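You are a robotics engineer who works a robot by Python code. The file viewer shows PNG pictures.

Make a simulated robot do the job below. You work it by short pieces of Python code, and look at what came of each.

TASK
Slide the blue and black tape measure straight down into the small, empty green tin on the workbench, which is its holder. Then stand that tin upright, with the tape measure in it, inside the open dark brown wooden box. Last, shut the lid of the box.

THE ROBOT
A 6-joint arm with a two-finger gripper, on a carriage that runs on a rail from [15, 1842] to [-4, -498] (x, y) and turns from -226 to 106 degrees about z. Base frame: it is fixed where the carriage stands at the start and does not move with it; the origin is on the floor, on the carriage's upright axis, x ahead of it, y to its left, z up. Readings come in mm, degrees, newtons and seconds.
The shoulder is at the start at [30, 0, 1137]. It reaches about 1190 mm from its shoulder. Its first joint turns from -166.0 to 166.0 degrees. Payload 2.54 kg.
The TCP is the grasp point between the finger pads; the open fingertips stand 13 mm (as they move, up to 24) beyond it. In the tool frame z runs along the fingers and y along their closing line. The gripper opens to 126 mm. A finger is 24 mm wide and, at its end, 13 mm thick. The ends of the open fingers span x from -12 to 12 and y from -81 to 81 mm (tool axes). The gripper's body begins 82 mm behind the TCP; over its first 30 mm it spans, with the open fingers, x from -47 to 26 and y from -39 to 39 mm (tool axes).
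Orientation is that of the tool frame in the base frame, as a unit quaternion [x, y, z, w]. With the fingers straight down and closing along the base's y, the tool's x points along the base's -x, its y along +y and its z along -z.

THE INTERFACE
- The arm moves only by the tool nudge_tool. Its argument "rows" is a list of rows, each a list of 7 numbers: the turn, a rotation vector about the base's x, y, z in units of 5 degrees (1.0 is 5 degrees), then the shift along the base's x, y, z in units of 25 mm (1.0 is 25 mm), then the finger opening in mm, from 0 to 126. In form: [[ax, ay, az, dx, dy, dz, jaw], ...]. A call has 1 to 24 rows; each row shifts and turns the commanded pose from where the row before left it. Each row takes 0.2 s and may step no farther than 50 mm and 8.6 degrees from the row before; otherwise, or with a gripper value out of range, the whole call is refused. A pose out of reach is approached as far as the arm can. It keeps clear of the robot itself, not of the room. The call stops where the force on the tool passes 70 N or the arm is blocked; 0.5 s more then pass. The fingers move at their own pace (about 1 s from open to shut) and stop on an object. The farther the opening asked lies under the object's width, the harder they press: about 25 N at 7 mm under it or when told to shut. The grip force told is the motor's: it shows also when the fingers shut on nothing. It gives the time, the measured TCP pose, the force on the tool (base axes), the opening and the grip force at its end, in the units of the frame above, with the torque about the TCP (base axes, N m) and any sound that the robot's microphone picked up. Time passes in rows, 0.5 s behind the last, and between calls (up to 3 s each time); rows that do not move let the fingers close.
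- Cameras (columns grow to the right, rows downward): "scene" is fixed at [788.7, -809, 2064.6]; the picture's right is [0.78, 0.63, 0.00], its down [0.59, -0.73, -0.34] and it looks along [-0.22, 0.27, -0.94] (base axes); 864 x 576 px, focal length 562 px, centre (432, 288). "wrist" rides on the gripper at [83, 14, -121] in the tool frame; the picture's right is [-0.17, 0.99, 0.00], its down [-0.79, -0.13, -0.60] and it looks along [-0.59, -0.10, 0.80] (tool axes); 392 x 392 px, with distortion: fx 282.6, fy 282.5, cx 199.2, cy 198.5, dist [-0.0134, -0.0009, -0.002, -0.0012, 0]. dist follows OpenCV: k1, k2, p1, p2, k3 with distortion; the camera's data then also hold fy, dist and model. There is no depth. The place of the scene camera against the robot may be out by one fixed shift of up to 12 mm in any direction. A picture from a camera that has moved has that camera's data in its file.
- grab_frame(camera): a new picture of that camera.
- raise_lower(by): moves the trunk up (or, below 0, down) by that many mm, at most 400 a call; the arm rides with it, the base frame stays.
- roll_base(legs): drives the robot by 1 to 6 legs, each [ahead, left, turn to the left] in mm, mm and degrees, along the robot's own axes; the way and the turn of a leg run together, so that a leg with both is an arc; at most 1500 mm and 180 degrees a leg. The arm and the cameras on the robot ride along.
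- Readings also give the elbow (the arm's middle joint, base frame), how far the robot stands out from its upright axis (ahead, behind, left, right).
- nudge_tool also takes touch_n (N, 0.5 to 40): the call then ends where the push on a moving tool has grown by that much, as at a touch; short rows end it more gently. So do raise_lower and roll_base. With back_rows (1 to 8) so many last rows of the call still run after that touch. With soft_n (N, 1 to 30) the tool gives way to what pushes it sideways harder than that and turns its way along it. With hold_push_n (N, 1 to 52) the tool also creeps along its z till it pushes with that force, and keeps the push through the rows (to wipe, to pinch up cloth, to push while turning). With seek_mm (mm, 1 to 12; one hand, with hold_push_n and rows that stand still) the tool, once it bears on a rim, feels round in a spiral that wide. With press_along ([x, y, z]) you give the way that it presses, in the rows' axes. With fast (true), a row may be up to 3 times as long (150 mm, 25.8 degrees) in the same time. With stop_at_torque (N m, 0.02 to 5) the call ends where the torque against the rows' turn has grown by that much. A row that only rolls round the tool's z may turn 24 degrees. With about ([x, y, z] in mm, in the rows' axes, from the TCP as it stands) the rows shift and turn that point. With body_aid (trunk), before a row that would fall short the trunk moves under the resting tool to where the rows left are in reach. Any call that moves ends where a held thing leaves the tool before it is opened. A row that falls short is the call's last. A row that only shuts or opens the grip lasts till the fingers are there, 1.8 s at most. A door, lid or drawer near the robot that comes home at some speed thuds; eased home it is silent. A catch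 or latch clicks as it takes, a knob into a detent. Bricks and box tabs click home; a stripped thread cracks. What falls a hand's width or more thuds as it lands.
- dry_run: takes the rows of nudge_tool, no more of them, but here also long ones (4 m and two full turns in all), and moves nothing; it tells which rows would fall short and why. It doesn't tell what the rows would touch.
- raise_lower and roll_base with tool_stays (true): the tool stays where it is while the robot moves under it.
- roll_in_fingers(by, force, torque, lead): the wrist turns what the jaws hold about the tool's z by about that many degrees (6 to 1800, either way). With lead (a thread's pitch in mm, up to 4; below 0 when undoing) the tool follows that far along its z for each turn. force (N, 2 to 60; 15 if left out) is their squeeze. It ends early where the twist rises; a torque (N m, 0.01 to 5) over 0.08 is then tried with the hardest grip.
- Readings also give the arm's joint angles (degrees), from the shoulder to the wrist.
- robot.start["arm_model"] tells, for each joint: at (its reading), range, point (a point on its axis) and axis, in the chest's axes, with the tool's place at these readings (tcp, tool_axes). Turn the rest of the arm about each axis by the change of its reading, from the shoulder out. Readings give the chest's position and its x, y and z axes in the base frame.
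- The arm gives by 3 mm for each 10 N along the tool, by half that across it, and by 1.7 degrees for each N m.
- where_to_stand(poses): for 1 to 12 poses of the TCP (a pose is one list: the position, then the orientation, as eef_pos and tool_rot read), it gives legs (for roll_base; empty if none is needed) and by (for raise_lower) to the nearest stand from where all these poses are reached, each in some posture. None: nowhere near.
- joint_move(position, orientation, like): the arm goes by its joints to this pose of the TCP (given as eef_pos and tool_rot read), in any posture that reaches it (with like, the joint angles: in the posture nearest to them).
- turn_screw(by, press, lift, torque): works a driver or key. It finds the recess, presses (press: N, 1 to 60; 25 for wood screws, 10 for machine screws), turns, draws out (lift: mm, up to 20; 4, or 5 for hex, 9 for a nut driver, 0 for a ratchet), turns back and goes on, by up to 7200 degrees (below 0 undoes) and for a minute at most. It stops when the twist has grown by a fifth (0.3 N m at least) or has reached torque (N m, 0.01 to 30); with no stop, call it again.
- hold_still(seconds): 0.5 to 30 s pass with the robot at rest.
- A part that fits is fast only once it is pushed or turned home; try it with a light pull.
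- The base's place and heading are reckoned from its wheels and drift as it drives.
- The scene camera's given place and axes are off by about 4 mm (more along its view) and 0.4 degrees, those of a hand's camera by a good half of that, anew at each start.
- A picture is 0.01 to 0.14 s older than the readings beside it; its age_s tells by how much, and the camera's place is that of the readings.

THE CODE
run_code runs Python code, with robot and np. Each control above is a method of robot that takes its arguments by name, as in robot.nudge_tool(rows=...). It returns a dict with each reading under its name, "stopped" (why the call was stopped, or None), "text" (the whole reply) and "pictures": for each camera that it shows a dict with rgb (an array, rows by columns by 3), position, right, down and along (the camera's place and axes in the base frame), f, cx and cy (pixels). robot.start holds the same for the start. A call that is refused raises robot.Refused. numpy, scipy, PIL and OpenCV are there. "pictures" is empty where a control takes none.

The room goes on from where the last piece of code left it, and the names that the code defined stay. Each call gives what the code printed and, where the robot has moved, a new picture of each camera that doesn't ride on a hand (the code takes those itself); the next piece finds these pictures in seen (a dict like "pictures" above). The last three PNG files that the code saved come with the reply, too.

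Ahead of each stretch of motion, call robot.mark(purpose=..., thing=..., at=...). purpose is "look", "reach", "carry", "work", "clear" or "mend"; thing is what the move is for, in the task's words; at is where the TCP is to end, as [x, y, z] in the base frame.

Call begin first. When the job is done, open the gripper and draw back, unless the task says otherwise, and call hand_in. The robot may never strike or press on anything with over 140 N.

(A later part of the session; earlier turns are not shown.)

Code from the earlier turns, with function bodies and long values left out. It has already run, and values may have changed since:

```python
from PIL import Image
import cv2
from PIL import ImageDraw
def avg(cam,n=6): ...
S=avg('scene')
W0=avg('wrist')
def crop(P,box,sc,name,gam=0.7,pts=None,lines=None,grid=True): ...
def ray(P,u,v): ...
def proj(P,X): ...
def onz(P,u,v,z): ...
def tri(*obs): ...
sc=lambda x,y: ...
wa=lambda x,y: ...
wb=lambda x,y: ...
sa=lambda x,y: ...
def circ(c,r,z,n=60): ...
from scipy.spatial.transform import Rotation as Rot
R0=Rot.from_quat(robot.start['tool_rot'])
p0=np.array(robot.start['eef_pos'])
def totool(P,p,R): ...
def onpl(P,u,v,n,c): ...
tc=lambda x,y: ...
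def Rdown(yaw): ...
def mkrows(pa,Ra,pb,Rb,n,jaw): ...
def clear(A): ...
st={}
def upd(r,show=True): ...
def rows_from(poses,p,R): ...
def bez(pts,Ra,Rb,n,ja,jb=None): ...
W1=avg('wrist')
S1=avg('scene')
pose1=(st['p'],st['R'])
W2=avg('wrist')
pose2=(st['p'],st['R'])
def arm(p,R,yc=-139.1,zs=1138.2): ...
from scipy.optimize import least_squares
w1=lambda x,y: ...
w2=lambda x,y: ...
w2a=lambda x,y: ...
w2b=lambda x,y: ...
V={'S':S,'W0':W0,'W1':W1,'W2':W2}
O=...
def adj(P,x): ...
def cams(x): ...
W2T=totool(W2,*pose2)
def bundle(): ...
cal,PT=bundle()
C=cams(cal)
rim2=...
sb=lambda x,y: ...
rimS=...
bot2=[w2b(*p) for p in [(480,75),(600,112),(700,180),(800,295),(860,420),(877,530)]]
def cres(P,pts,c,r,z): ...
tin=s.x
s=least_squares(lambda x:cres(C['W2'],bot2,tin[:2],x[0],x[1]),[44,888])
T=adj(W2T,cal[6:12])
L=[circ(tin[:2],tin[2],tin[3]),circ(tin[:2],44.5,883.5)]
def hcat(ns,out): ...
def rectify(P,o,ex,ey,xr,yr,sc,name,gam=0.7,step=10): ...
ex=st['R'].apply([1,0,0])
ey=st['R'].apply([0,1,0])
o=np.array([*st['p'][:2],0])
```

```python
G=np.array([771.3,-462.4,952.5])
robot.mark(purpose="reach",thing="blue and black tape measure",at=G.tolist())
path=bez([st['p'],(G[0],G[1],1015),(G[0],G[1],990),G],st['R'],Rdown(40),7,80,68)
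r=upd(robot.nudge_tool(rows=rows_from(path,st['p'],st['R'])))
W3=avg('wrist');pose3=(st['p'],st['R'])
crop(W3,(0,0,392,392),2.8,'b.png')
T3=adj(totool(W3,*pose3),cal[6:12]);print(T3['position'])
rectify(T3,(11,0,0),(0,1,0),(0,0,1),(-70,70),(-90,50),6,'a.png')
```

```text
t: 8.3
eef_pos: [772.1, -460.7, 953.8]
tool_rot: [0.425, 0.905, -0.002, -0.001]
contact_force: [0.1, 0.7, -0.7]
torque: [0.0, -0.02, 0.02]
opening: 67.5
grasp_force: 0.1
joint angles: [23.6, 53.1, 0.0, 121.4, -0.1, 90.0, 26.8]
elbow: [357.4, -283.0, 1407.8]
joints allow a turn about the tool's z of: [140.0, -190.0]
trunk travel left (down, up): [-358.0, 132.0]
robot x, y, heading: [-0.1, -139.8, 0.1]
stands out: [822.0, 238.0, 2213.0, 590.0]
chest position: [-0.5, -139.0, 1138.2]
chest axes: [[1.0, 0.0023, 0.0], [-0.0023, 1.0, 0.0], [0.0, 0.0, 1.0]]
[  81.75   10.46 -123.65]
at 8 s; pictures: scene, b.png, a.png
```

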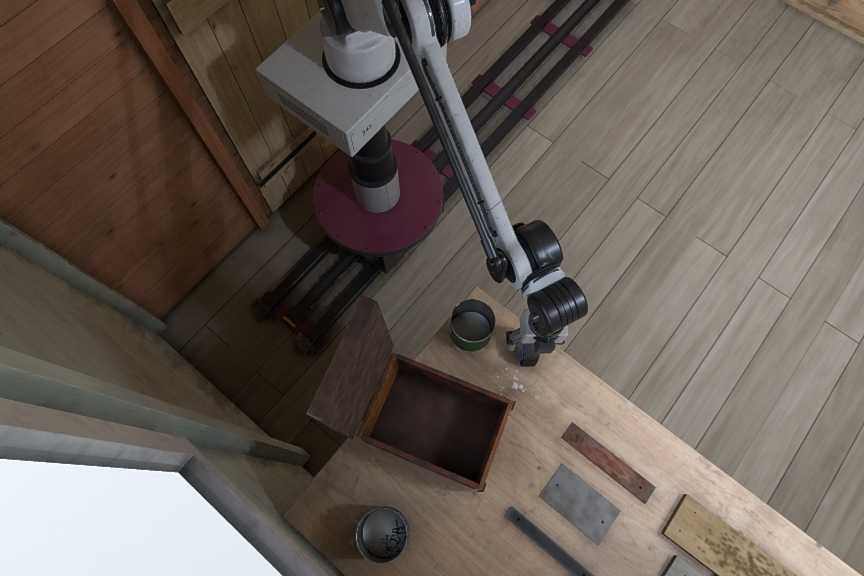

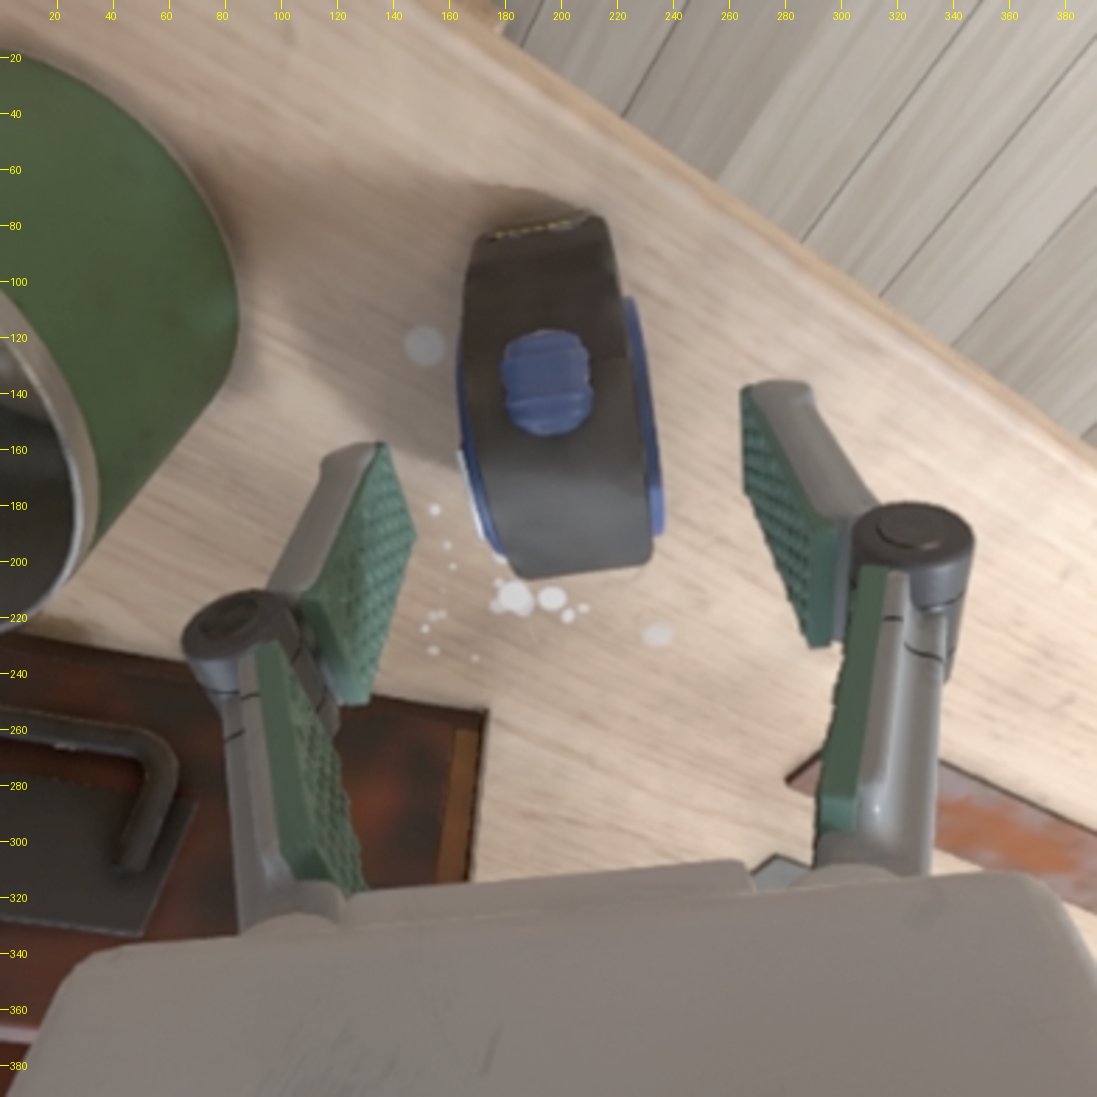

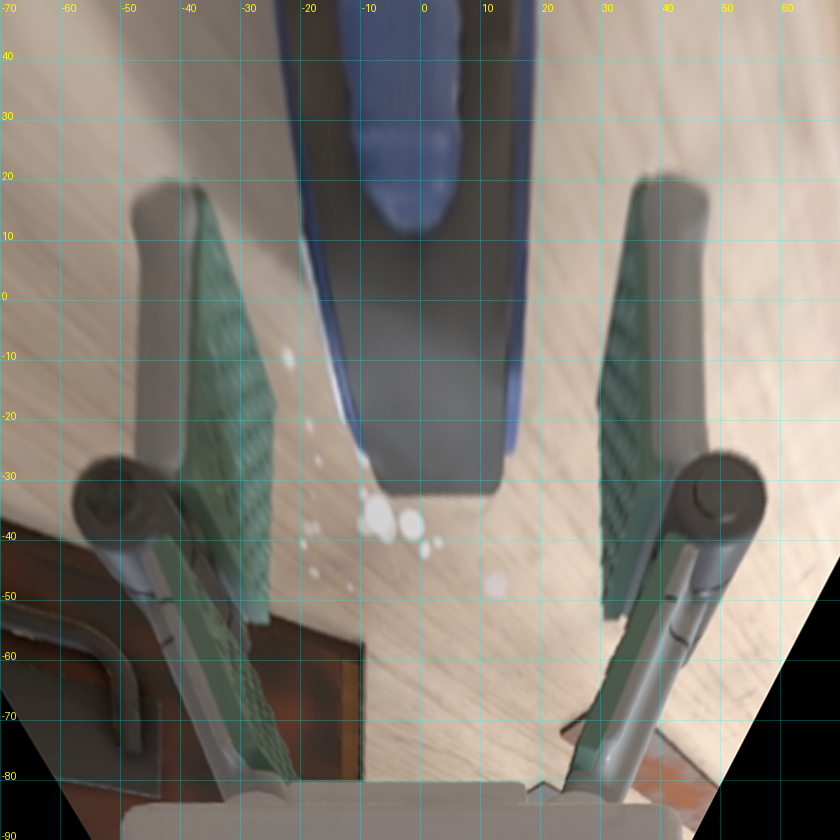

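```python
V['W3']=W3
O['spot']['W3']=w2(515,598);O['spotb']['W3']=w2(552,598);O['spot2']['W3']=w2(658,636);O['spot3']['W3']=w2(425,346);O['spot4']['W3']=w2(435,510);O['r2']['W3']=w2(785,780);O['g3']['W3']=w2(776,854)
O['btn']={'S':tc(462,245),'W2':w2a(422,395),'W3':w2(547,382)}
O['boxbotfR']={'W2':w2(523,558),'W3':w2(489,710)}
O['hook']={'W2':w2a(400,150),'W3':w2(535,227)}
O['cliptopa']={'W2':w2a(261,535),'W3':w2(461,452)}
O['cliptopb']={'W2':w2a(296,716),'W3':w2(482,537)}
cal,PT=bundle();C=cams(cal)
for k in ['spot','spotb','spot2','spot3','spot4','btn','boxbotfR','hook','cliptopa','cliptopb','lidinR','boxfR']: print(k,PT[k],st['R'].inv().apply(PT[k]-st['p']),{c:(proj(C[c],PT[k])[0]-uv).round(1).tolist() for c,uv in O[k].items()})
rim3=[w2(*p) for p in [(10,325),(40,375),(65,440),(79,510),(72,565),(40,610)]]
s=least_squares(lambda x:cres(C['W2'],rim2,x[:2],x[2],x[3])+cres(C['S'],rimS,x[:2],x[2],x[3])+cres(C['W3'],rim3,x[:2],x[2],x[3]),[643,-500,45,969]);print('rim',s.x,np.std(s.fun));tin=s.x
for n,p,z in [('clip',(467,490),941),('R',(664,510),943),('R2',(634,300),920)]:
    X=onz(C['W3'],*w2(*p),z);print(n,st['R'].inv().apply(X-st['p']))
```

```text
[ 1.84 10.76  2.55  0.02  0.11 -0.16 -3.57  0.29 -0.26 -0.03  0.28 -0.12
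  4.12 -0.57] 0.67605944964721
spot [ 798.02 -536.31  883.38] [-74.75 -28.03  70.54] {'S': [0.2, -0.1], 'W0': [-0.2, -0.0], 'W1': [-0.5, 0.2], 'W2': [0.3, -0.1], 'W3': [-0.2, -0.0]}
spotb [ 808.4  -530.5   883.19] [-76.9  -16.32  70.67] {'S': [0.1, -0.0], 'W0': [-0.1, -0.2], 'W2': [0.1, -0.0], 'W3': [-0.1, 0.1]}
spot2 [ 846.98 -526.96  882.91] [-98.81  15.62  70.81] {'S': [0.1, -0.1], 'W0': [-0.1, -0.1], 'W2': [0.3, 0.1], 'W3': [-0.2, -0.1]}
spot3 [ 738.43 -475.1   882.21] [ 10.42 -34.79  71.74] {'S': [-0.1, 0.0], 'W2': [0.2, -0.0], 'W3': [-0.1, 0.0]}
spot4 [ 762.02 -518.92  883.08] [-38.37 -44.62  70.91] {'S': [-0.1, -0.0], 'W2': [0.0, -0.0], 'W3': [-0.0, 0.0]}
btn [ 757.66 -444.29  941.3 ] [21.85 -0.57 12.51] {'S': [-0.7, -0.1], 'W2': [-0.1, -0.1], 'W3': [0.2, 0.1]}
boxbotfR [ 815.48 -587.65  882.54] [-125.4   -47.38   71.46] {'W2': [0.1, 0.0], 'W3': [-0.1, -0.0]}
hook [ 747.55 -432.76  893.25] [37.18 -0.78 60.55] {'W2': [-1.4, -0.1], 'W3': [0.4, 0.1]}
cliptopa [ 750.36 -465.61  941.14] [ 10.1  -19.81  12.75] {'W2': [0.3, 0.1], 'W3': [-0.2, -0.1]}
cliptopb [ 763.62 -482.49  939.89] [-11.35 -20.38  14.  ] {'W2': [0.1, 0.0], 'W3': [-0.0, -0.0]}
lidinR [ 561.87 -653.86 1259.63] [ -14.35 -286.5  -304.55] {'S': [0.1, -0.0], 'W0': [-0.2, -0.3], 'W1': [0.1, 0.2]}
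boxfR [ 812.97 -589.66  999.47] [-125.33  -51.11  -45.45] {'S': [0.9, 0.3], 'W0': [0.1, -1.2], 'W1': [0.6, -1.2], 'W2': [-0.2, 0.2]}
rim [ 652.36 -502.58   45.22  966.77] 0.4710632092375578
clip [  1.25 -20.59  12.89]
R [-8.61 18.27 10.72]
R2 [26.96 17.74 33.72]
at 8 s; pictures: none, as the robot has not moved
```

```python
ey=Rdown(40).apply([0,1,0]);ex=Rdown(40).apply([1,0,0])
d=(-1.2*ey+[0,0,-3])/25
r=upd(robot.nudge_tool(rows=[[0,0,0,*map(float,d),52],[0,0,0,0,0,0,28],[0,0,0,0,0,0,28]]))
W4=avg('wrist');pose4=(st['p'],st['R'])
crop(W4,(0,0,392,392),2.8,'b.png')
T4=adj(totool(W4,*pose4),cal[6:12]);print(T4['position'],W4['position'],W3['position'])
rectify(T4,(11,0,0),(0,1,0),(0,0,1),(-70,70),(-90,50),6,'a.png')
```

```text
t: 9.5
eef_pos: [770.7, -463.0, 951.2]
tool_rot: [0.424, 0.906, 0.002, 0.001]
contact_force: [0.1, -0.7, -0.3]
mean force: [0.4, -0.26, 0.06]
torque: [-0.01, 0.03, 0.05]
opening: 31.7
grasp_force: 14.4
joint angles: [23.7, 53.2, 0.0, 121.9, 0.2, 89.9, 26.6]
elbow: [359.8, -281.5, 1407.3]
joints allow a turn about the tool's z of: [140.0, -190.0]
trunk travel left (down, up): [-358.0, 132.0]
robot x, y, heading: [-0.1, -139.8, 0.1]
stands out: [820.0, 238.0, 2213.0, 590.0]
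chest position: [-0.5, -139.0, 1138.2]
chest axes: [[1.0, 0.0023, 0.0], [-0.0023, 1.0, 0.0], [0.0, 0.0, 1.0]]
[  83.48   10.12 -123.13] [ 727.6 -390.9 1074. ] [ 731.1 -388.5 1077. ]
at 10 s; pictures: scene, b.png, a.png
```

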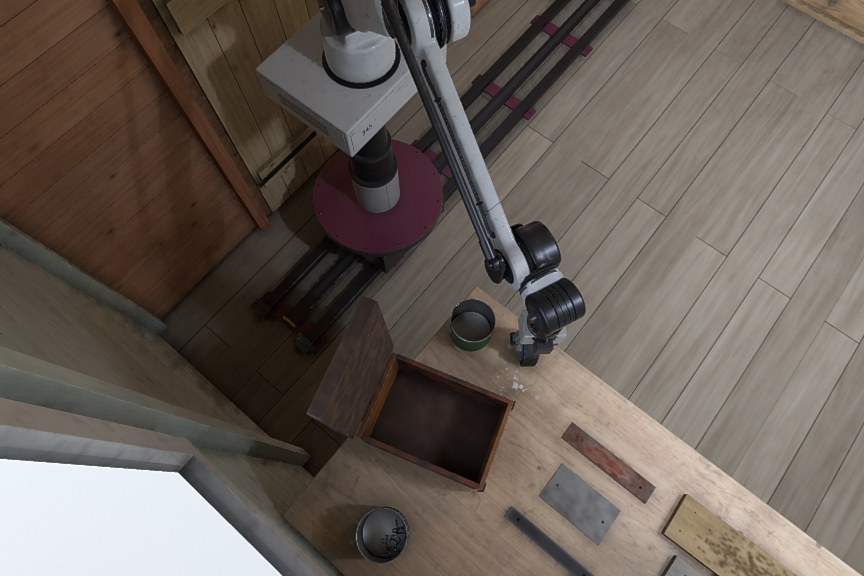

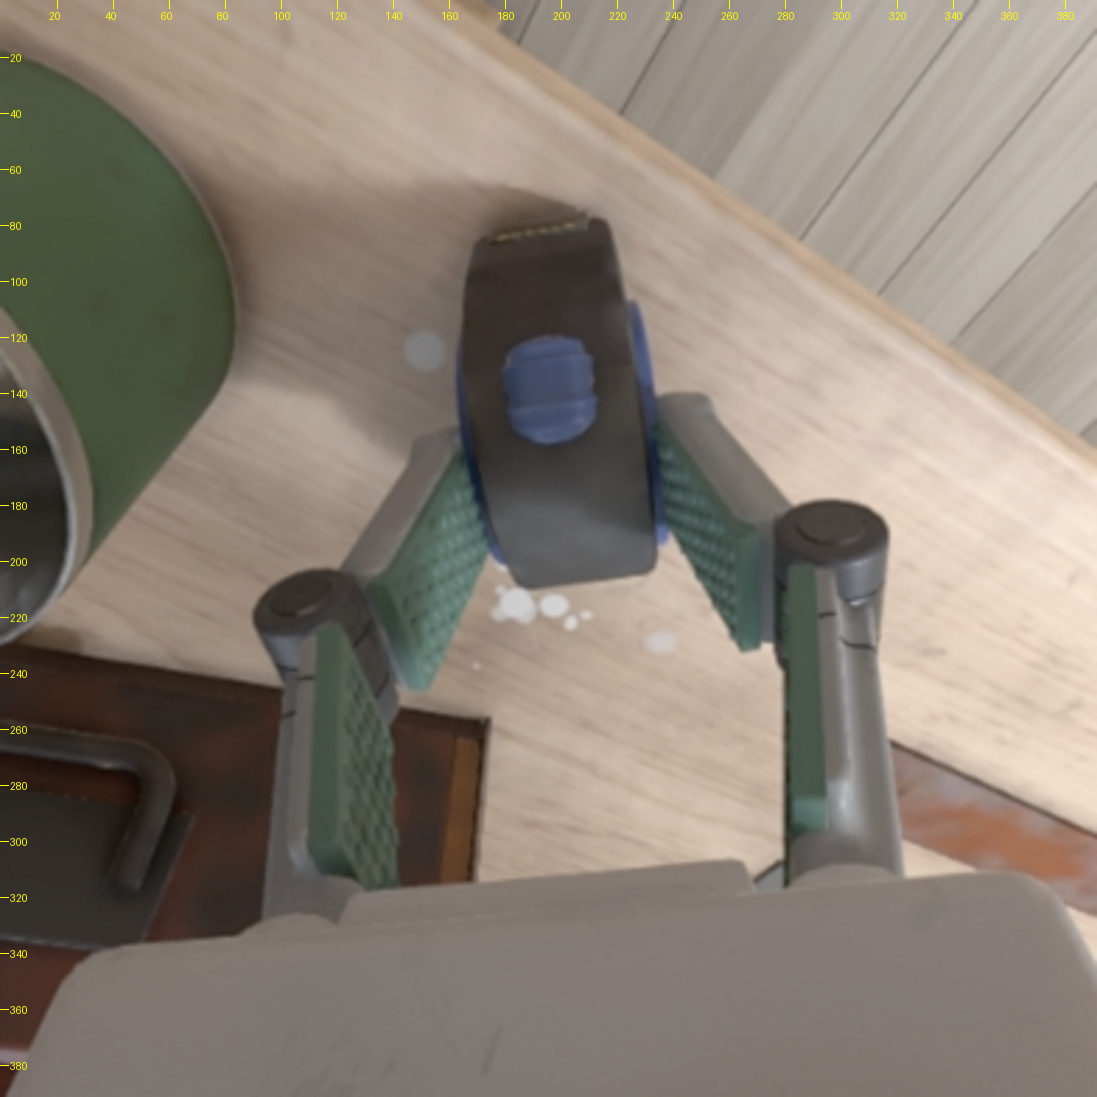

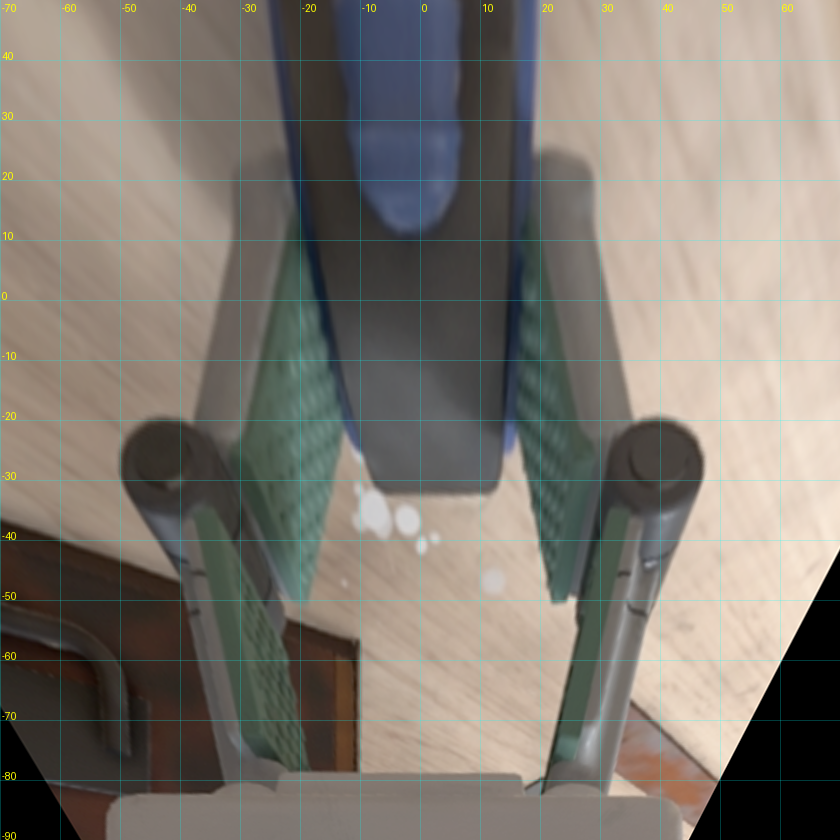

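```python
Tn=np.array([653.1,-503.6,952.])
robot.mark(purpose="carry",thing="blue and black tape measure",at=Tn.tolist())
p=st['p']
path=[(p,st['R'],24)]+bez([p,(p[0],p[1],1095),(Tn[0],Tn[1],1085),(Tn[0],Tn[1],1046)],st['R'],Rdown(40),12,24)
r=upd(robot.nudge_tool(rows=rows_from(path,st['p'],st['R'])))
W5=avg('wrist');pose5=(st['p'],st['R']);S5=avg('scene')
C5=adj(W5,cal[6:12]);L=[circ(tin[:2],tin[2],tin[3]),circ(tin[:2],44.5,883.5)]
crop(W5,(0,0,392,392),2.8,'b.png',lines=[proj(C5,l) for l in L])
crop(S5,(420,240,560,380),6,'a.png')
```

```text
t: 12.6
eef_pos: [654.6, -503.3, 1045.4]
tool_rot: [0.425, 0.905, -0.001, 0.0]
contact_force: [0.5, -0.6, -2.0]
torque: [0.0, 0.02, 0.01]
opening: 31.5
grasp_force: 24.8
joint angles: [30.3, 37.0, 0.0, 121.1, -0.1, 90.0, 20.0]
elbow: [263.4, -273.2, 1492.9]
joints allow a turn about the tool's z of: [150.0, -190.0]
trunk travel left (down, up): [-358.0, 132.0]
robot x, y, heading: [-0.1, -139.8, 0.1]
stands out: [706.0, 238.0, 2213.0, 590.0]
chest position: [-0.3, -139.2, 1138.2]
chest axes: [[1.0, 0.0023, -0.0002], [-0.0023, 1.0, 0.0001], [0.0002, -0.0001, 1.0]]
at 13 s; pictures: scene, b.png, a.png
```

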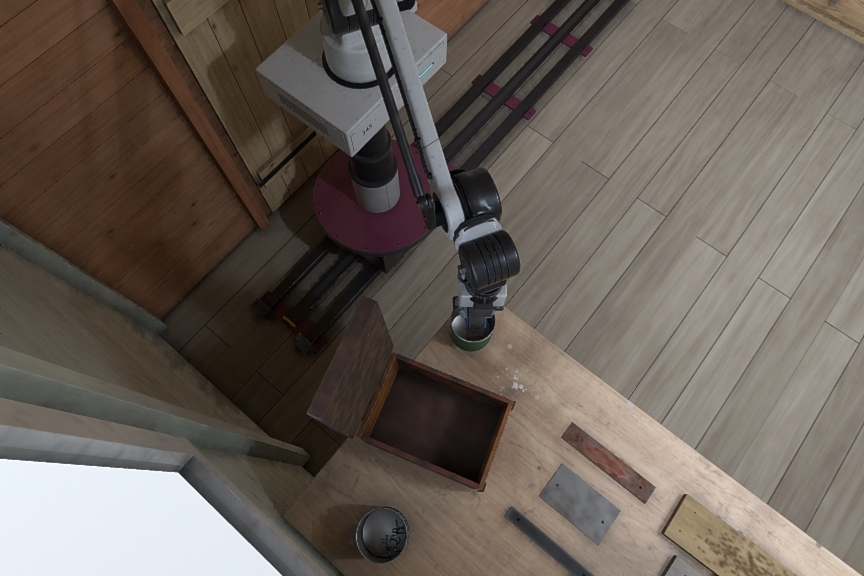

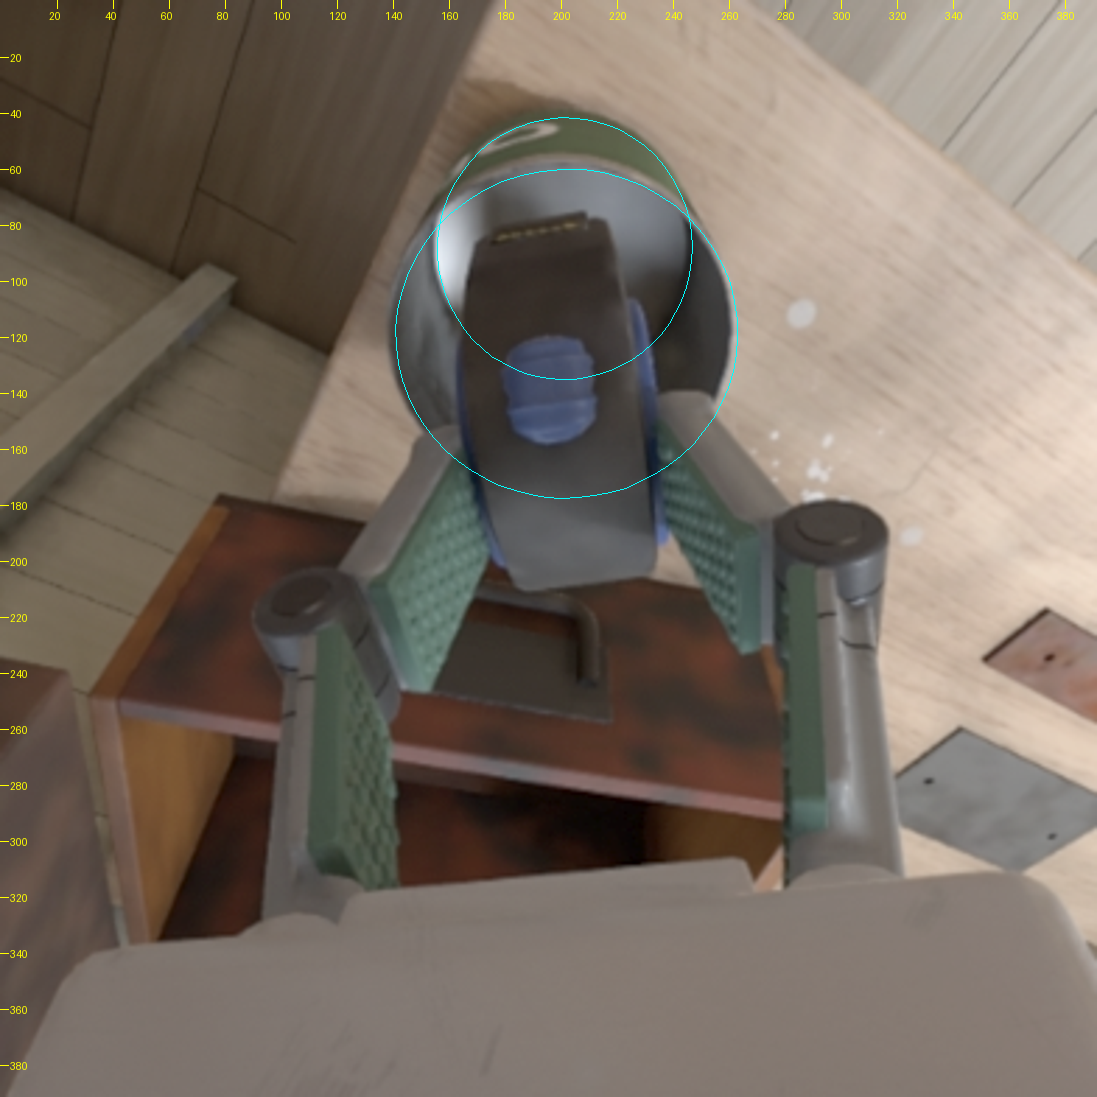

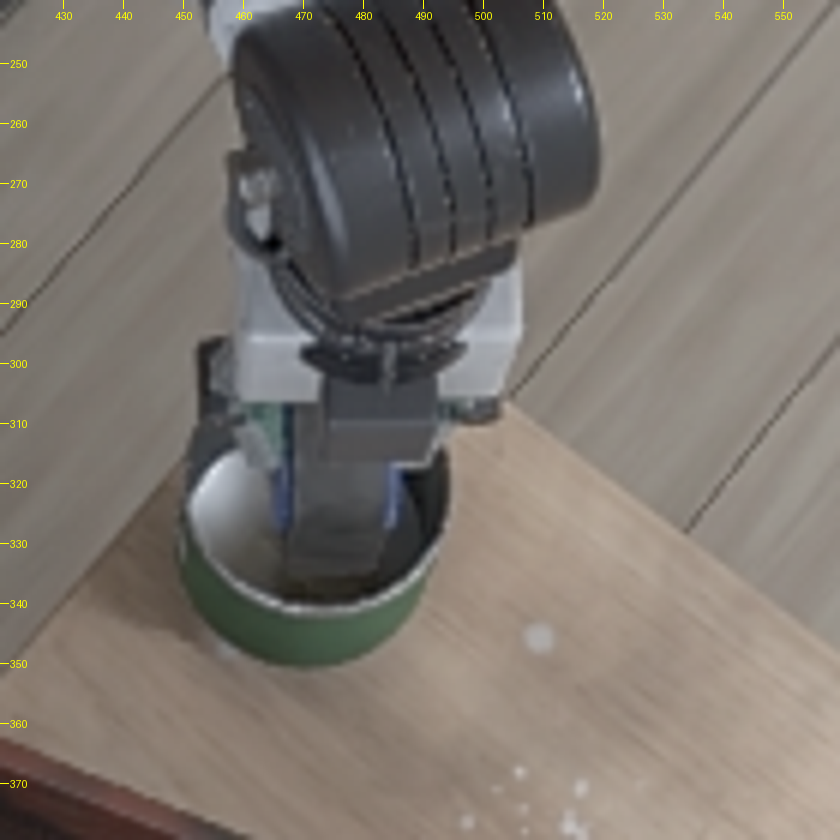

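```python
rim5=[w2(*p) for p in [(391,330),(402,270),(432,218),(490,175),(560,162),(620,169),(680,203),(718,258),(734,320),(724,385),(402,390),(417,422)]]
s=least_squares(lambda x:cres(C5,rim5,x[:2],45.2,x[2]),[652,-502,967]);print(s.x,np.std(s.fun))
print('tin in tool',st['R'].inv().apply(s.x-st['p']), adj(totool(W5,*pose5),cal[6:12])['position'])
# tape centre carried in the camera frame
def M(P): return np.stack([P['right'],P['down'],P['along']],1)
C4=adj(W4,cal[6:12])
# refine W4 pose from table spots
obs4={'spot':w2(517,605),'spotb':w2(554,605),'spot2':w2(661,642),'spot3':w2(426,350),'btn':w2(550,388),'boxbotfR':w2(491,718),'hook':w2(537,231)}
q=least_squares(lambda x:np.r_[np.concatenate([proj(adj(C4,x),PT[k])[0]-uv for k,uv in obs4.items()])/.4,x[:3]/1.5,x[3:]/.3],np.zeros(6));print(q.x);C4=adj(C4,q.x)
cen=pose3[0]+pose3[1].apply([1.2,-0.8,66])
c5=C5['position']+M(C5)@M(C4).T@(cen-C4['position']);print(cen,c5,'offset',s.x-c5,(s.x-c5)@ex,(s.x-c5)@ey)
SS=C['S']; print('back by scene',[(onz(SS,420+332/6-.5,240+575/6-.5,z)-s.x)@np.c_[ex,ey] for z in(982,990)])
```

```text
[ 650.27 -501.49  967.92] 0.3163812217257562
tin in tool [ 4.22 -2.03 77.48] [  84.34    9.89 -122.48]
[ 3.15  0.34  0.06  0.18 -0.18  0.08]
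[ 770.49 -460.47  887.8 ] [ 650.89 -502.06  981.33] offset [ -0.62   0.58 -13.41] 0.840542371082146 -0.10452148100657391
back by scene [array([-39.49,   2.81]), array([-41.68,   2.12])]
at 13 s; pictures: none, as the robot has not moved
```

```python
p=st['p'];R=st['R'];q=p+1.0*ex-0.7*ey
zs=[-5,-12,-22,-37,-52,-67,-79,-86,-88,-90,-91.5,-93,-94.5,-96]
path=[(q+[0,0,z],R,24) for z in zs]
r=upd(robot.nudge_tool(rows=rows_from(path,p,R),touch_n=3))
W6=avg('wrist');pose6=(st['p'],st['R'])
crop(W6,(0,0,392,392),2.8,'b.png')
```

```text
t: 17.4
eef_pos: [652.3, -502.6, 955.1]
tool_rot: [0.425, 0.905, -0.001, 0.0]
contact_force: [-0.6, -0.1, -2.2]
torque: [0.03, -0.01, 0.0]
opening: 31.5
grasp_force: 24.2
joint angles: [30.4, 43.7, 0.0, 130.8, -0.1, 90.0, 19.9]
elbow: [296.6, -293.9, 1457.6]
joints allow a turn about the tool's z of: [150.0, -190.0]
trunk travel left (down, up): [-358.0, 132.0]
robot x, y, heading: [-0.1, -139.8, 0.1]
stands out: [704.0, 238.0, 2213.0, 590.0]
chest position: [-0.4, -139.1, 1138.2]
chest axes: [[1.0, 0.0023, -0.0001], [-0.0023, 1.0, 0.0001], [0.0001, -0.0001, 1.0]]
stopped in row 13: the force on the tool changed by as much as was asked; the commanded pose now lies on the row's line, as far along as the tool got
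at 17 s; pictures: scene, b.png
```

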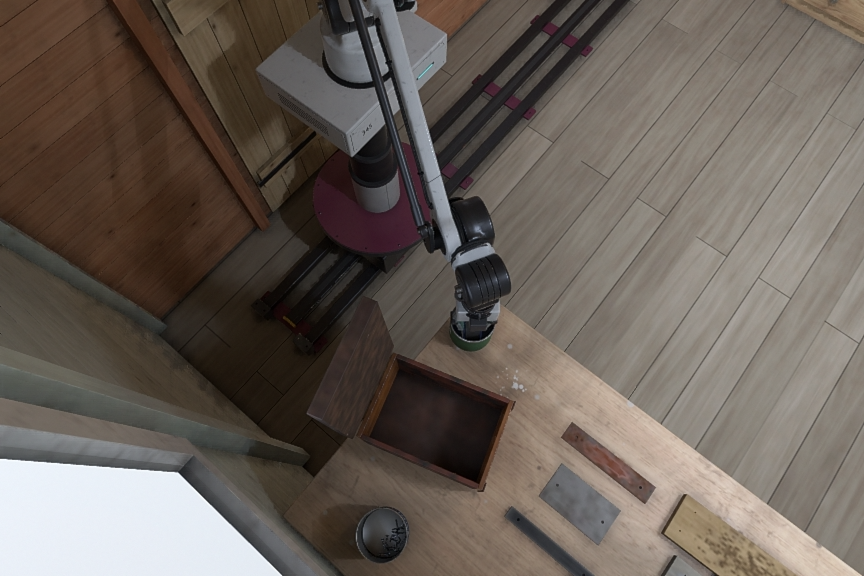

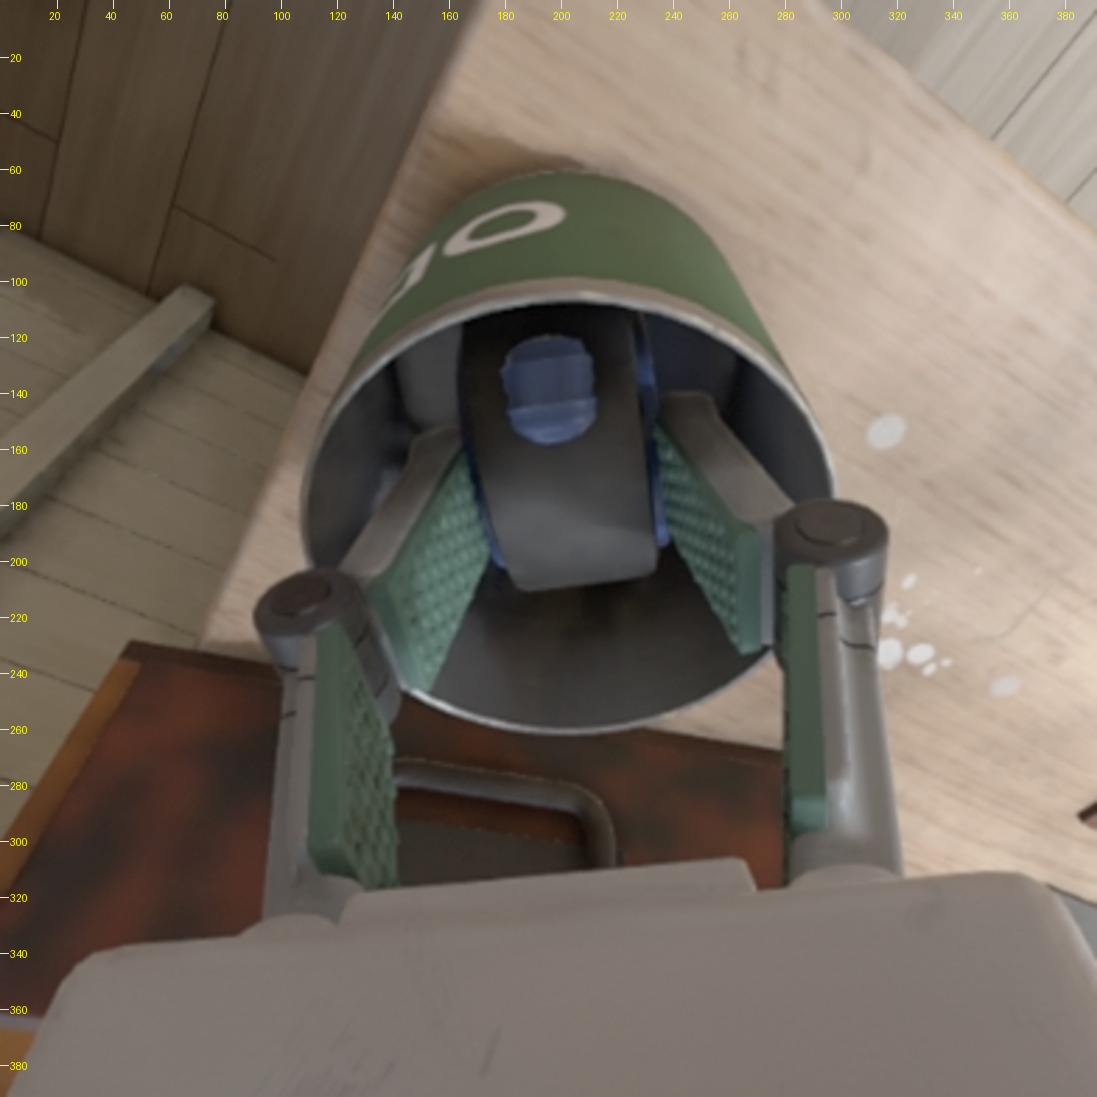

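```python
p=st['p'];R=st['R']
robot.mark(purpose="clear",thing="blue and black tape measure",at=[p[0],p[1],1008])
path=[(p+[0,0,z],R,j) for z,j in [(-1,24),(-1,42),(4,42),(16,42),(32,44),(45,50),(51,70),(53,95),(53,116)]]
r=upd(robot.nudge_tool(rows=rows_from(path,p,R)))
W7=avg('wrist');pose7=(st['p'],st['R']);S7=avg('scene')
C7=adj(W7,cal[6:12])
crop(W7,(0,0,392,392),2.8,'b.png',lines=[proj(C7,l) for l in L])
crop(W5,(0,160,140,345),6,'a.png')
crop(W2,(120,180,220,330),7,'c.png')
```

```text
t: 19.7
eef_pos: [653.0, -502.4, 1008.1]
tool_rot: [0.425, 0.905, -0.002, -0.001]
contact_force: [0.0, 0.6, -0.6]
torque: [-0.03, 0.01, 0.0]
opening: 114.3
grasp_force: 0.0
joint angles: [30.3, 39.5, 0.0, 125.3, -0.1, 90.1, 20.0]
elbow: [274.2, -278.7, 1483.6]
joints allow a turn about the tool's z of: [150.0, -190.0]
trunk travel left (down, up): [-358.0, 132.0]
robot x, y, heading: [-0.1, -139.8, 0.1]
stands out: [718.0, 238.0, 2213.0, 590.0]
chest position: [-0.5, -139.1, 1138.2]
chest axes: [[1.0, 0.0023, 0.0], [-0.0023, 1.0, 0.0], [0.0, 0.0, 1.0]]
at 20 s; pictures: scene, b.png, a.png, c.png
```

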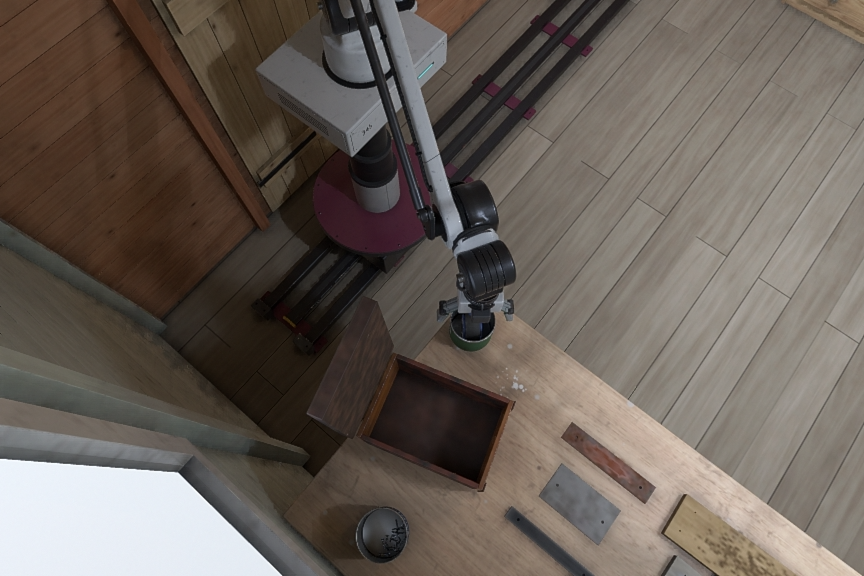

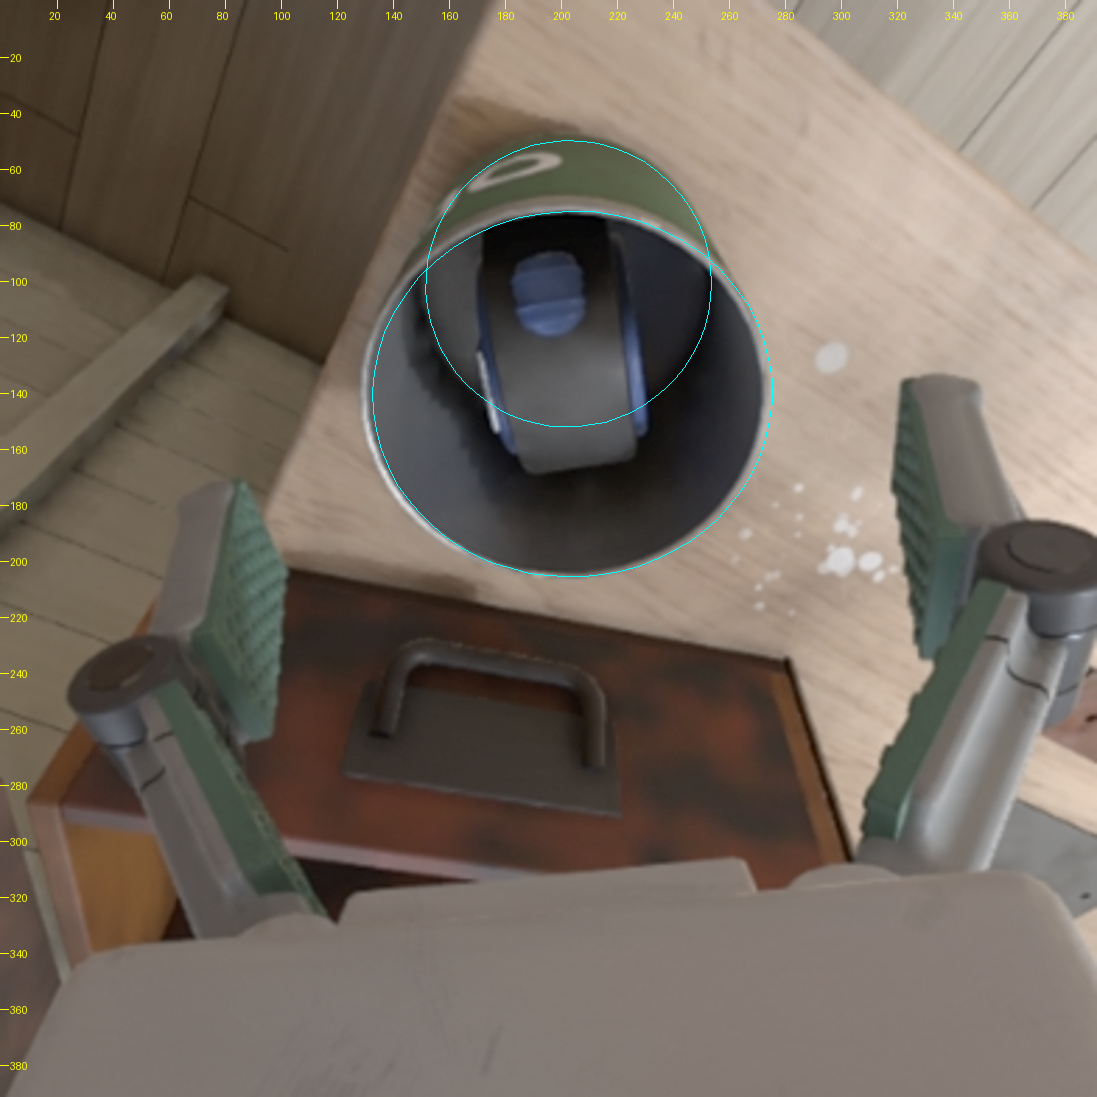

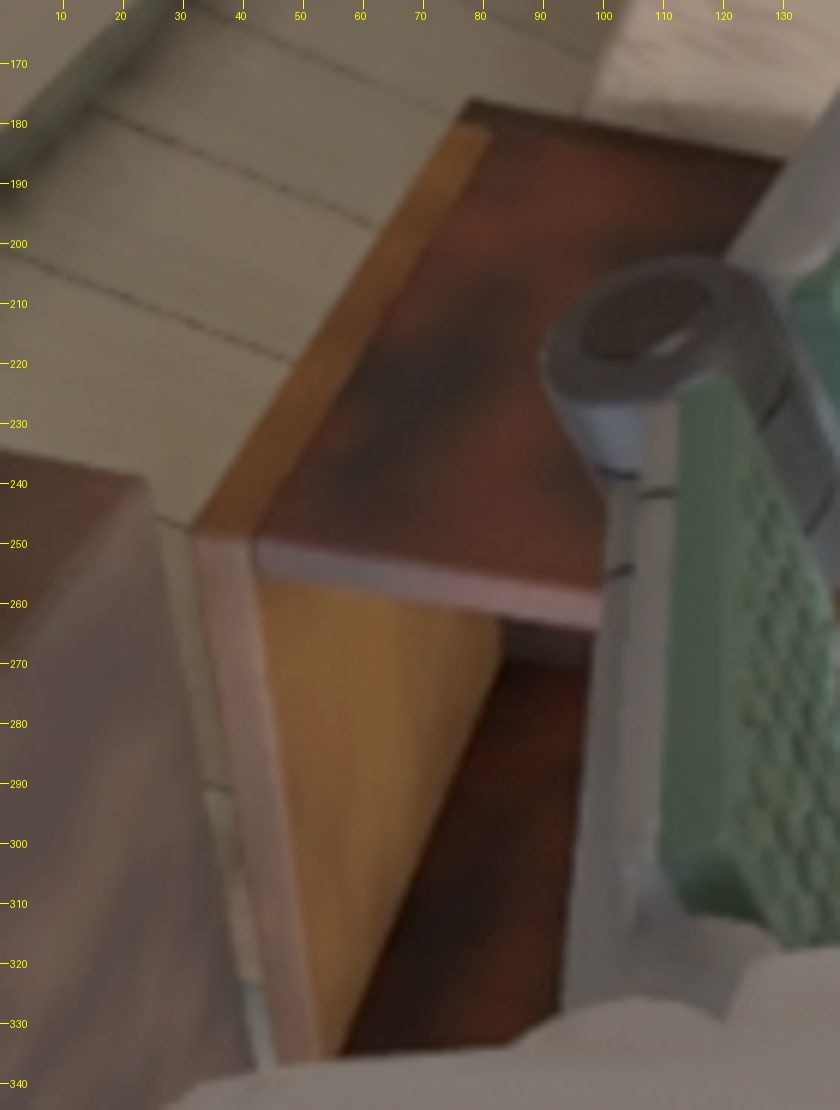

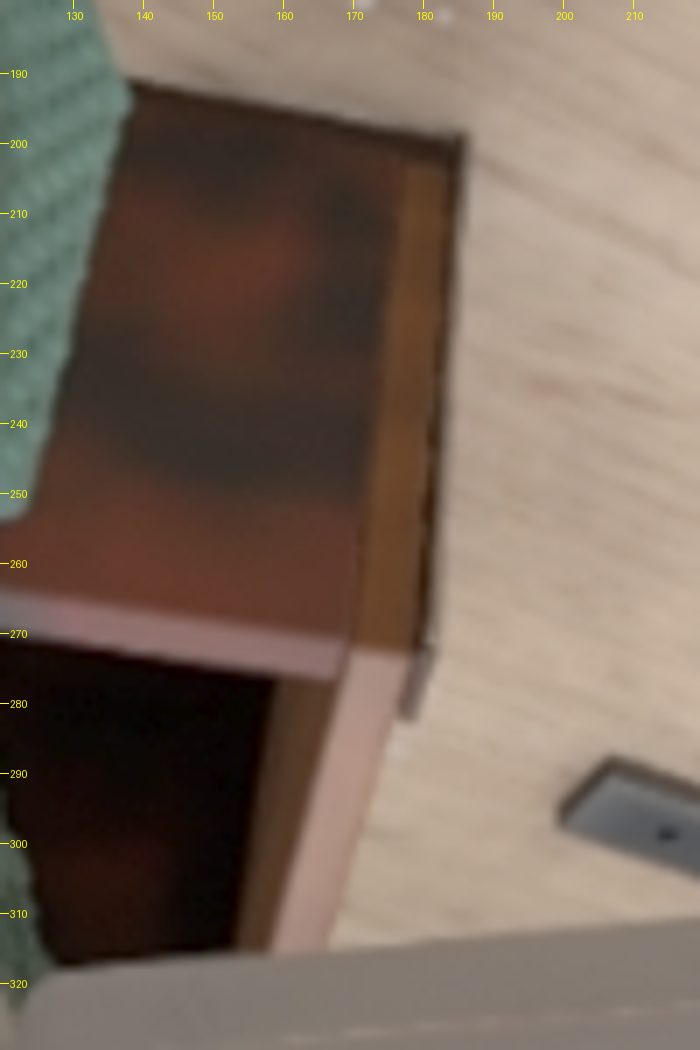

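```python
w5=lambda x,y:(x/6-.5,160+y/6-.5); w2c=lambda x,y:(120+x/7-.5,180+y/7-.5)
V.update(W5=W5,W6=W6,W7=W7)
POSE={'W0':(p0,R0),'W1':pose1,'W2':pose2,'W3':pose3,'W5':pose5,'W6':pose6,'W7':pose7}
def add(k,**kw): O.setdefault(k,{}).update(kw)
add('spot',W7=w2(840,561));add('spotb',W7=w2(871,561),W6=w2(920,653));add('spot2',W5=w2(911,536),W6=w2(1005,686));add('spot3',W5=w2(801,313),W6=w2(886,431),W7=w2(831,358));add('spot4',W5=w2(774,435),W7=w2(798,487))
add('r2',W5=w2(982,660));add('r1',W5=w2(1047,607));add('g3',W5=w2(961,727));add('gh',W5=w2(929,780),W7=w2(1085,895))
add('boxbotR',W5=w5(469,98),W6=w2(130,640))
add('boxbotfR',W7=w2(792,657))
del O['boxfR'],O['btn'],O['hook']
add('boxfR',S=sc(983,545),W2=w2c(412,654))
add('boxifR',S=sc(958,556),W2=w2c(335,680))
add('boxhR',S=sc(443,329),W5=w5(191,533),W7=w2(26,800))
add('boxihR',S=sc(456,352),W5=w5(257,572),W7=w2(64,821))
add('lidbotinR',S=sc(445,297),W5=w5(147,479))
add('plateR',W7=w2(621,816),W5=w2(612,722),W3=w2(142,935))
add('plateL',W7=w2(343,775),W2=w2(12,628))
Ts=[totool(V[k],*POSE[k]) for k in POSE]+[totool(W4,*pose4)]
TN=dict(Ts[0]);TN['position']=np.mean([t['position'] for t in Ts],0)
Mm=Rot.from_matrix([M(t) for t in Ts]).mean().as_matrix();TN['right'],TN['down'],TN['along']=Mm.T;print(TN['position'],np.std([t['position'] for t in Ts],axis=0))
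def fromtool(T,p,R,P):
    Q=dict(P);Q['position']=p+R.apply(T['position'])
    for k in('right','down','along'):Q[k]=R.apply(T[k])
    return Q
def fuse(k):
    A=V[k];B=fromtool(TN,*POSE[k],A);Q=dict(A);Q['position']=(A['position']+B['position'])/2
    Q['right'],Q['down'],Q['along']=Rot.from_matrix([M(A),M(B)]).mean().as_matrix().T;return Q
def bundle2():
    wk=[k for k in V if k[0]=='W'];VF={k:fuse(k) for k in wk};n=14+6*len(wk)
    def cams(x):
        C={'S':adj(S,x[:6])}
        for i,k in enumerate(wk): C[k]=adj(VF[k],x[6:12]+x[14+6*i:20+6*i])
        C['W0']['position']=C['W0']['position']+[x[12],x[13],0]; return C
    keys=list(O); X0=np.array([tri(*[(V[c],*uv) for c,uv in O[k].items()])[0] for k in keys])
    idx={c:[i for i,k in enumerate(keys) if c in O[k]] for c in V};uvs={c:np.array([O[keys[i]][c] for i in idx[c]]) for c in V}
    def res(x):
        C=cams(x);X=x[n:].reshape(-1,3);r=[x[:3]/7,x[3:6]/.4,x[6:9]/2,x[9:12]/.25,x[12:14]/1.5,(x[14:n].reshape(-1,6)/[.8,.8,.8,.15,.15,.15]).ravel()]
        for c in V: r.append(((proj(C[c],X[idx[c]])-uvs[c])/0.35).ravel())
        T=adj(TN,x[6:12]); a=onpl(T,338,137,(1,0,0),12);b=onpl(T,72,176,(1,0,0),12);c=onpl(T,346.5,195,(1,0,0),12);d=onpl(T,65,230,(1,0,0),12)
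        r.append(np.array([(a[1]+b[1])/2/.4,(c[1]+d[1])/2/.4]))
        return np.concatenate(r)
    s=least_squares(res,np.r_[np.zeros(n),X0.ravel()],loss='soft_l1',max_nfev=60); print(s.x[:14],np.sqrt(np.mean(s.fun**2)))
    return s.x[:14],dict(zip(keys,s.x[n:].reshape(-1,3))),cams(s.x)
cal,PT,C=bundle2()
TC=adj(TN,cal[6:12]);print(TC['position'])
u=PT['boxfR']-PT['boxhR'];u[2]=0;u/=np.linalg.norm(u);v=np.array([-u[1],u[0],0]);ez=np.array([0,0,1.]);B0=PT['boxhR']*[1,1,0];print('heading',np.degrees(np.arctan2(u[1],u[0])))
bx=lambda X:(X-B0)@np.c_[u,v,ez]
for k in PT: print(k,PT[k],bx(PT[k]))
for n_,p_ in dict(hL=(277,703),fL=(838,944),ihL=(303,697),ifL=(829,917)).items(): print(n_,bx(onz(C['S'],*sc(*p_),PT['boxhR'][2])))
rim7=[w2(*p) for p in [(364,390),(385,312),(440,247),(510,215),(575,208),(650,222),(720,270),(760,335),(767,400),(745,480),(690,542),(620,571),(560,575),(480,557),(415,511),(375,448)]]
s=least_squares(lambda x:cres(TC,rim7,x[:2],45.2,x[2]),[0,0,40]);print('tin in tool',s.x,np.std(s.fun));tin_t=s.x
```

```text
[  82.31   13.7  -121.84] [0.85 0.61 0.79]
[ 0.91  8.64  1.65 -0.01  0.16 -0.   -1.9   0.32 -0.12 -0.    0.06 -0.09
  0.92  0.5 ] 8.260821952595641
[  82.45   11.8  -122.13]
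heading 16.878378168963653
tc [ 599.26 -408.89  878.85] [ 95.19 233.86 878.85]
spot [ 797.17 -536.1   883.11] [247.64  54.67 883.11]
spotb [ 807.5  -530.1   883.21] [259.27  57.42 883.21]
spot2 [ 846.1  -526.79  882.65] [297.17  49.37 882.65]
spot3 [ 737.79 -474.59  882.66] [208.67 130.77 882.66]
spot4 [ 761.21 -518.56  882.88] [218.33  81.9  882.88]
r1 [ 931.31 -523.69  883.96] [379.61  27.6  883.96]
r2 [ 931.07 -563.04  884.19] [367.95  -9.98 884.19]
r3 [1131.35 -525.23  885.34] [570.58 -31.95 885.34]
r4 [1130.93 -564.26  885.49] [558.84 -69.18 885.49]
rh [1106.98 -544.76  886.69] [541.59 -43.57 886.69]
g1 [1100.51 -605.28  885.34] [517.82 -99.6  885.34]
g2 [1100.61 -683.95  883.52] [ 495.08 -174.91  883.52]
g3 [ 960.56 -603.85  884.14] [384.33 -57.6  884.14]
g4 [ 960.57 -683.14  883.51] [ 361.31 -133.47  883.51]
gh [ 976.95 -643.56  886.87] [ 388.48 -100.36  886.87]
dh [ 953.14 -743.61  890.08] [ 336.64 -189.18  890.08]
lidinR [ 560.31 -652.76 1260.04] [ -12.89   11.81 1260.04]
lidoutR [ 537.89 -659.26 1258.81] [ -36.23   12.1  1258.81]
lidinL [ 614.57 -832.8  1260.66] [ -13.24 -176.23 1260.66]
lidoutL [ 591.18 -840.17 1258.94] [ -37.76 -176.5  1258.94]
lidbotoutR [ 549.93 -658.08  994.14] [-24.37   9.73 994.14]
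boxbotR [ 576.37 -658.56  883.92] [  0.79   1.59 883.92]
boxbotfR [ 813.43 -584.92  884.81] [249.03   3.23 884.81]
cliptopa [ 749.91 -465.21  940.88] [223.   136.23 940.88]
cliptopb [ 763.15 -482.19  939.48] [230.74 116.14 939.48]
boxfR [ 811.88 -588.77  999.56] [246.43   0.   999.56]
boxifR [ 805.65 -599.38  999.16] [237.39  -8.35 999.16]
boxhR [ 576.07 -660.32  998.49] [  0.     0.   998.49]
boxihR [ 586.49 -664.41  998.52] [  8.78  -6.94 998.52]
lidbotinR [ 569.23 -649.31 1000.88] [  -3.35   12.52 1000.88]
plateR [ 735.89 -608.55  976.8 ] [167.96   3.14 976.8 ]
plateL [ 651.95 -633.53  977.03] [ 80.39   3.61 977.03]
hL [  -0.39 -168.55  998.49]
fL [ 243.85 -169.58  998.49]
ihL [   8.45 -162.41  998.49]
ifL [ 237.04 -161.46  998.49]
tin in tool [ 1.17  0.4  40.1 ] 0.38039376342251896
at 20 s; pictures: none, as the robot has not moved
```

```python
p=st['p'];R=st['R'];q=p+1.2*ex+0.4*ey+[0,0,-49]
robot.mark(purpose="reach",thing="green tin",at=q.tolist())
path=bez([p,q],R,R,5,116)+[(q,R,84),(q,R,84)]
r=upd(robot.nudge_tool(rows=rows_from(path,p,R)))
W8=avg('wrist');pose8=(st['p'],st['R']);S8=avg('scene')
crop(W8,(0,0,392,392),2.8,'b.png')
A=arm(st['p'],st['R'])
Ls=[[A['w']+o*A['lat'],A['k']+o*A['lat'],A['e']+o*A['lat']] for o in(0,60,70,80)]
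crop(S8,(390,110,560,360),4,'c.png',lines=[proj(C['S'],np.array(l)) for l in Ls])
for k in O:
    for c,uv in O[k].items():
        e=np.linalg.norm(proj(C[c],PT[k])[0]-uv)
        if e>1: print(k,c,e)
```

```text
t: 22.2
eef_pos: [650.9, -500.3, 959.0]
tool_rot: [0.425, 0.905, -0.002, -0.001]
contact_force: [-0.6, 0.1, 0.5]
mean force: [-0.18, -0.27, 0.83]
torque: [0.0, 0.0, -0.02]
opening: 90.1
grasp_force: 24.3
joint angles: [30.2, 43.2, 0.0, 130.5, -0.2, 90.0, 20.2]
elbow: [294.8, -293.3, 1465.4]
joints allow a turn about the tool's z of: [150.0, -190.0]
trunk travel left (down, up): [-358.0, 132.0]
robot x, y, heading: [-0.1, -139.8, 0.1]
stands out: [706.0, 238.0, 2213.0, 590.0]
chest position: [-0.5, -139.1, 1138.2]
chest axes: [[1.0, 0.0023, 0.0], [-0.0023, 1.0, 0.0], [0.0, 0.0, 1.0]]
gh W7 48.29711203385939
at 22 s; pictures: scene, b.png, c.png
```

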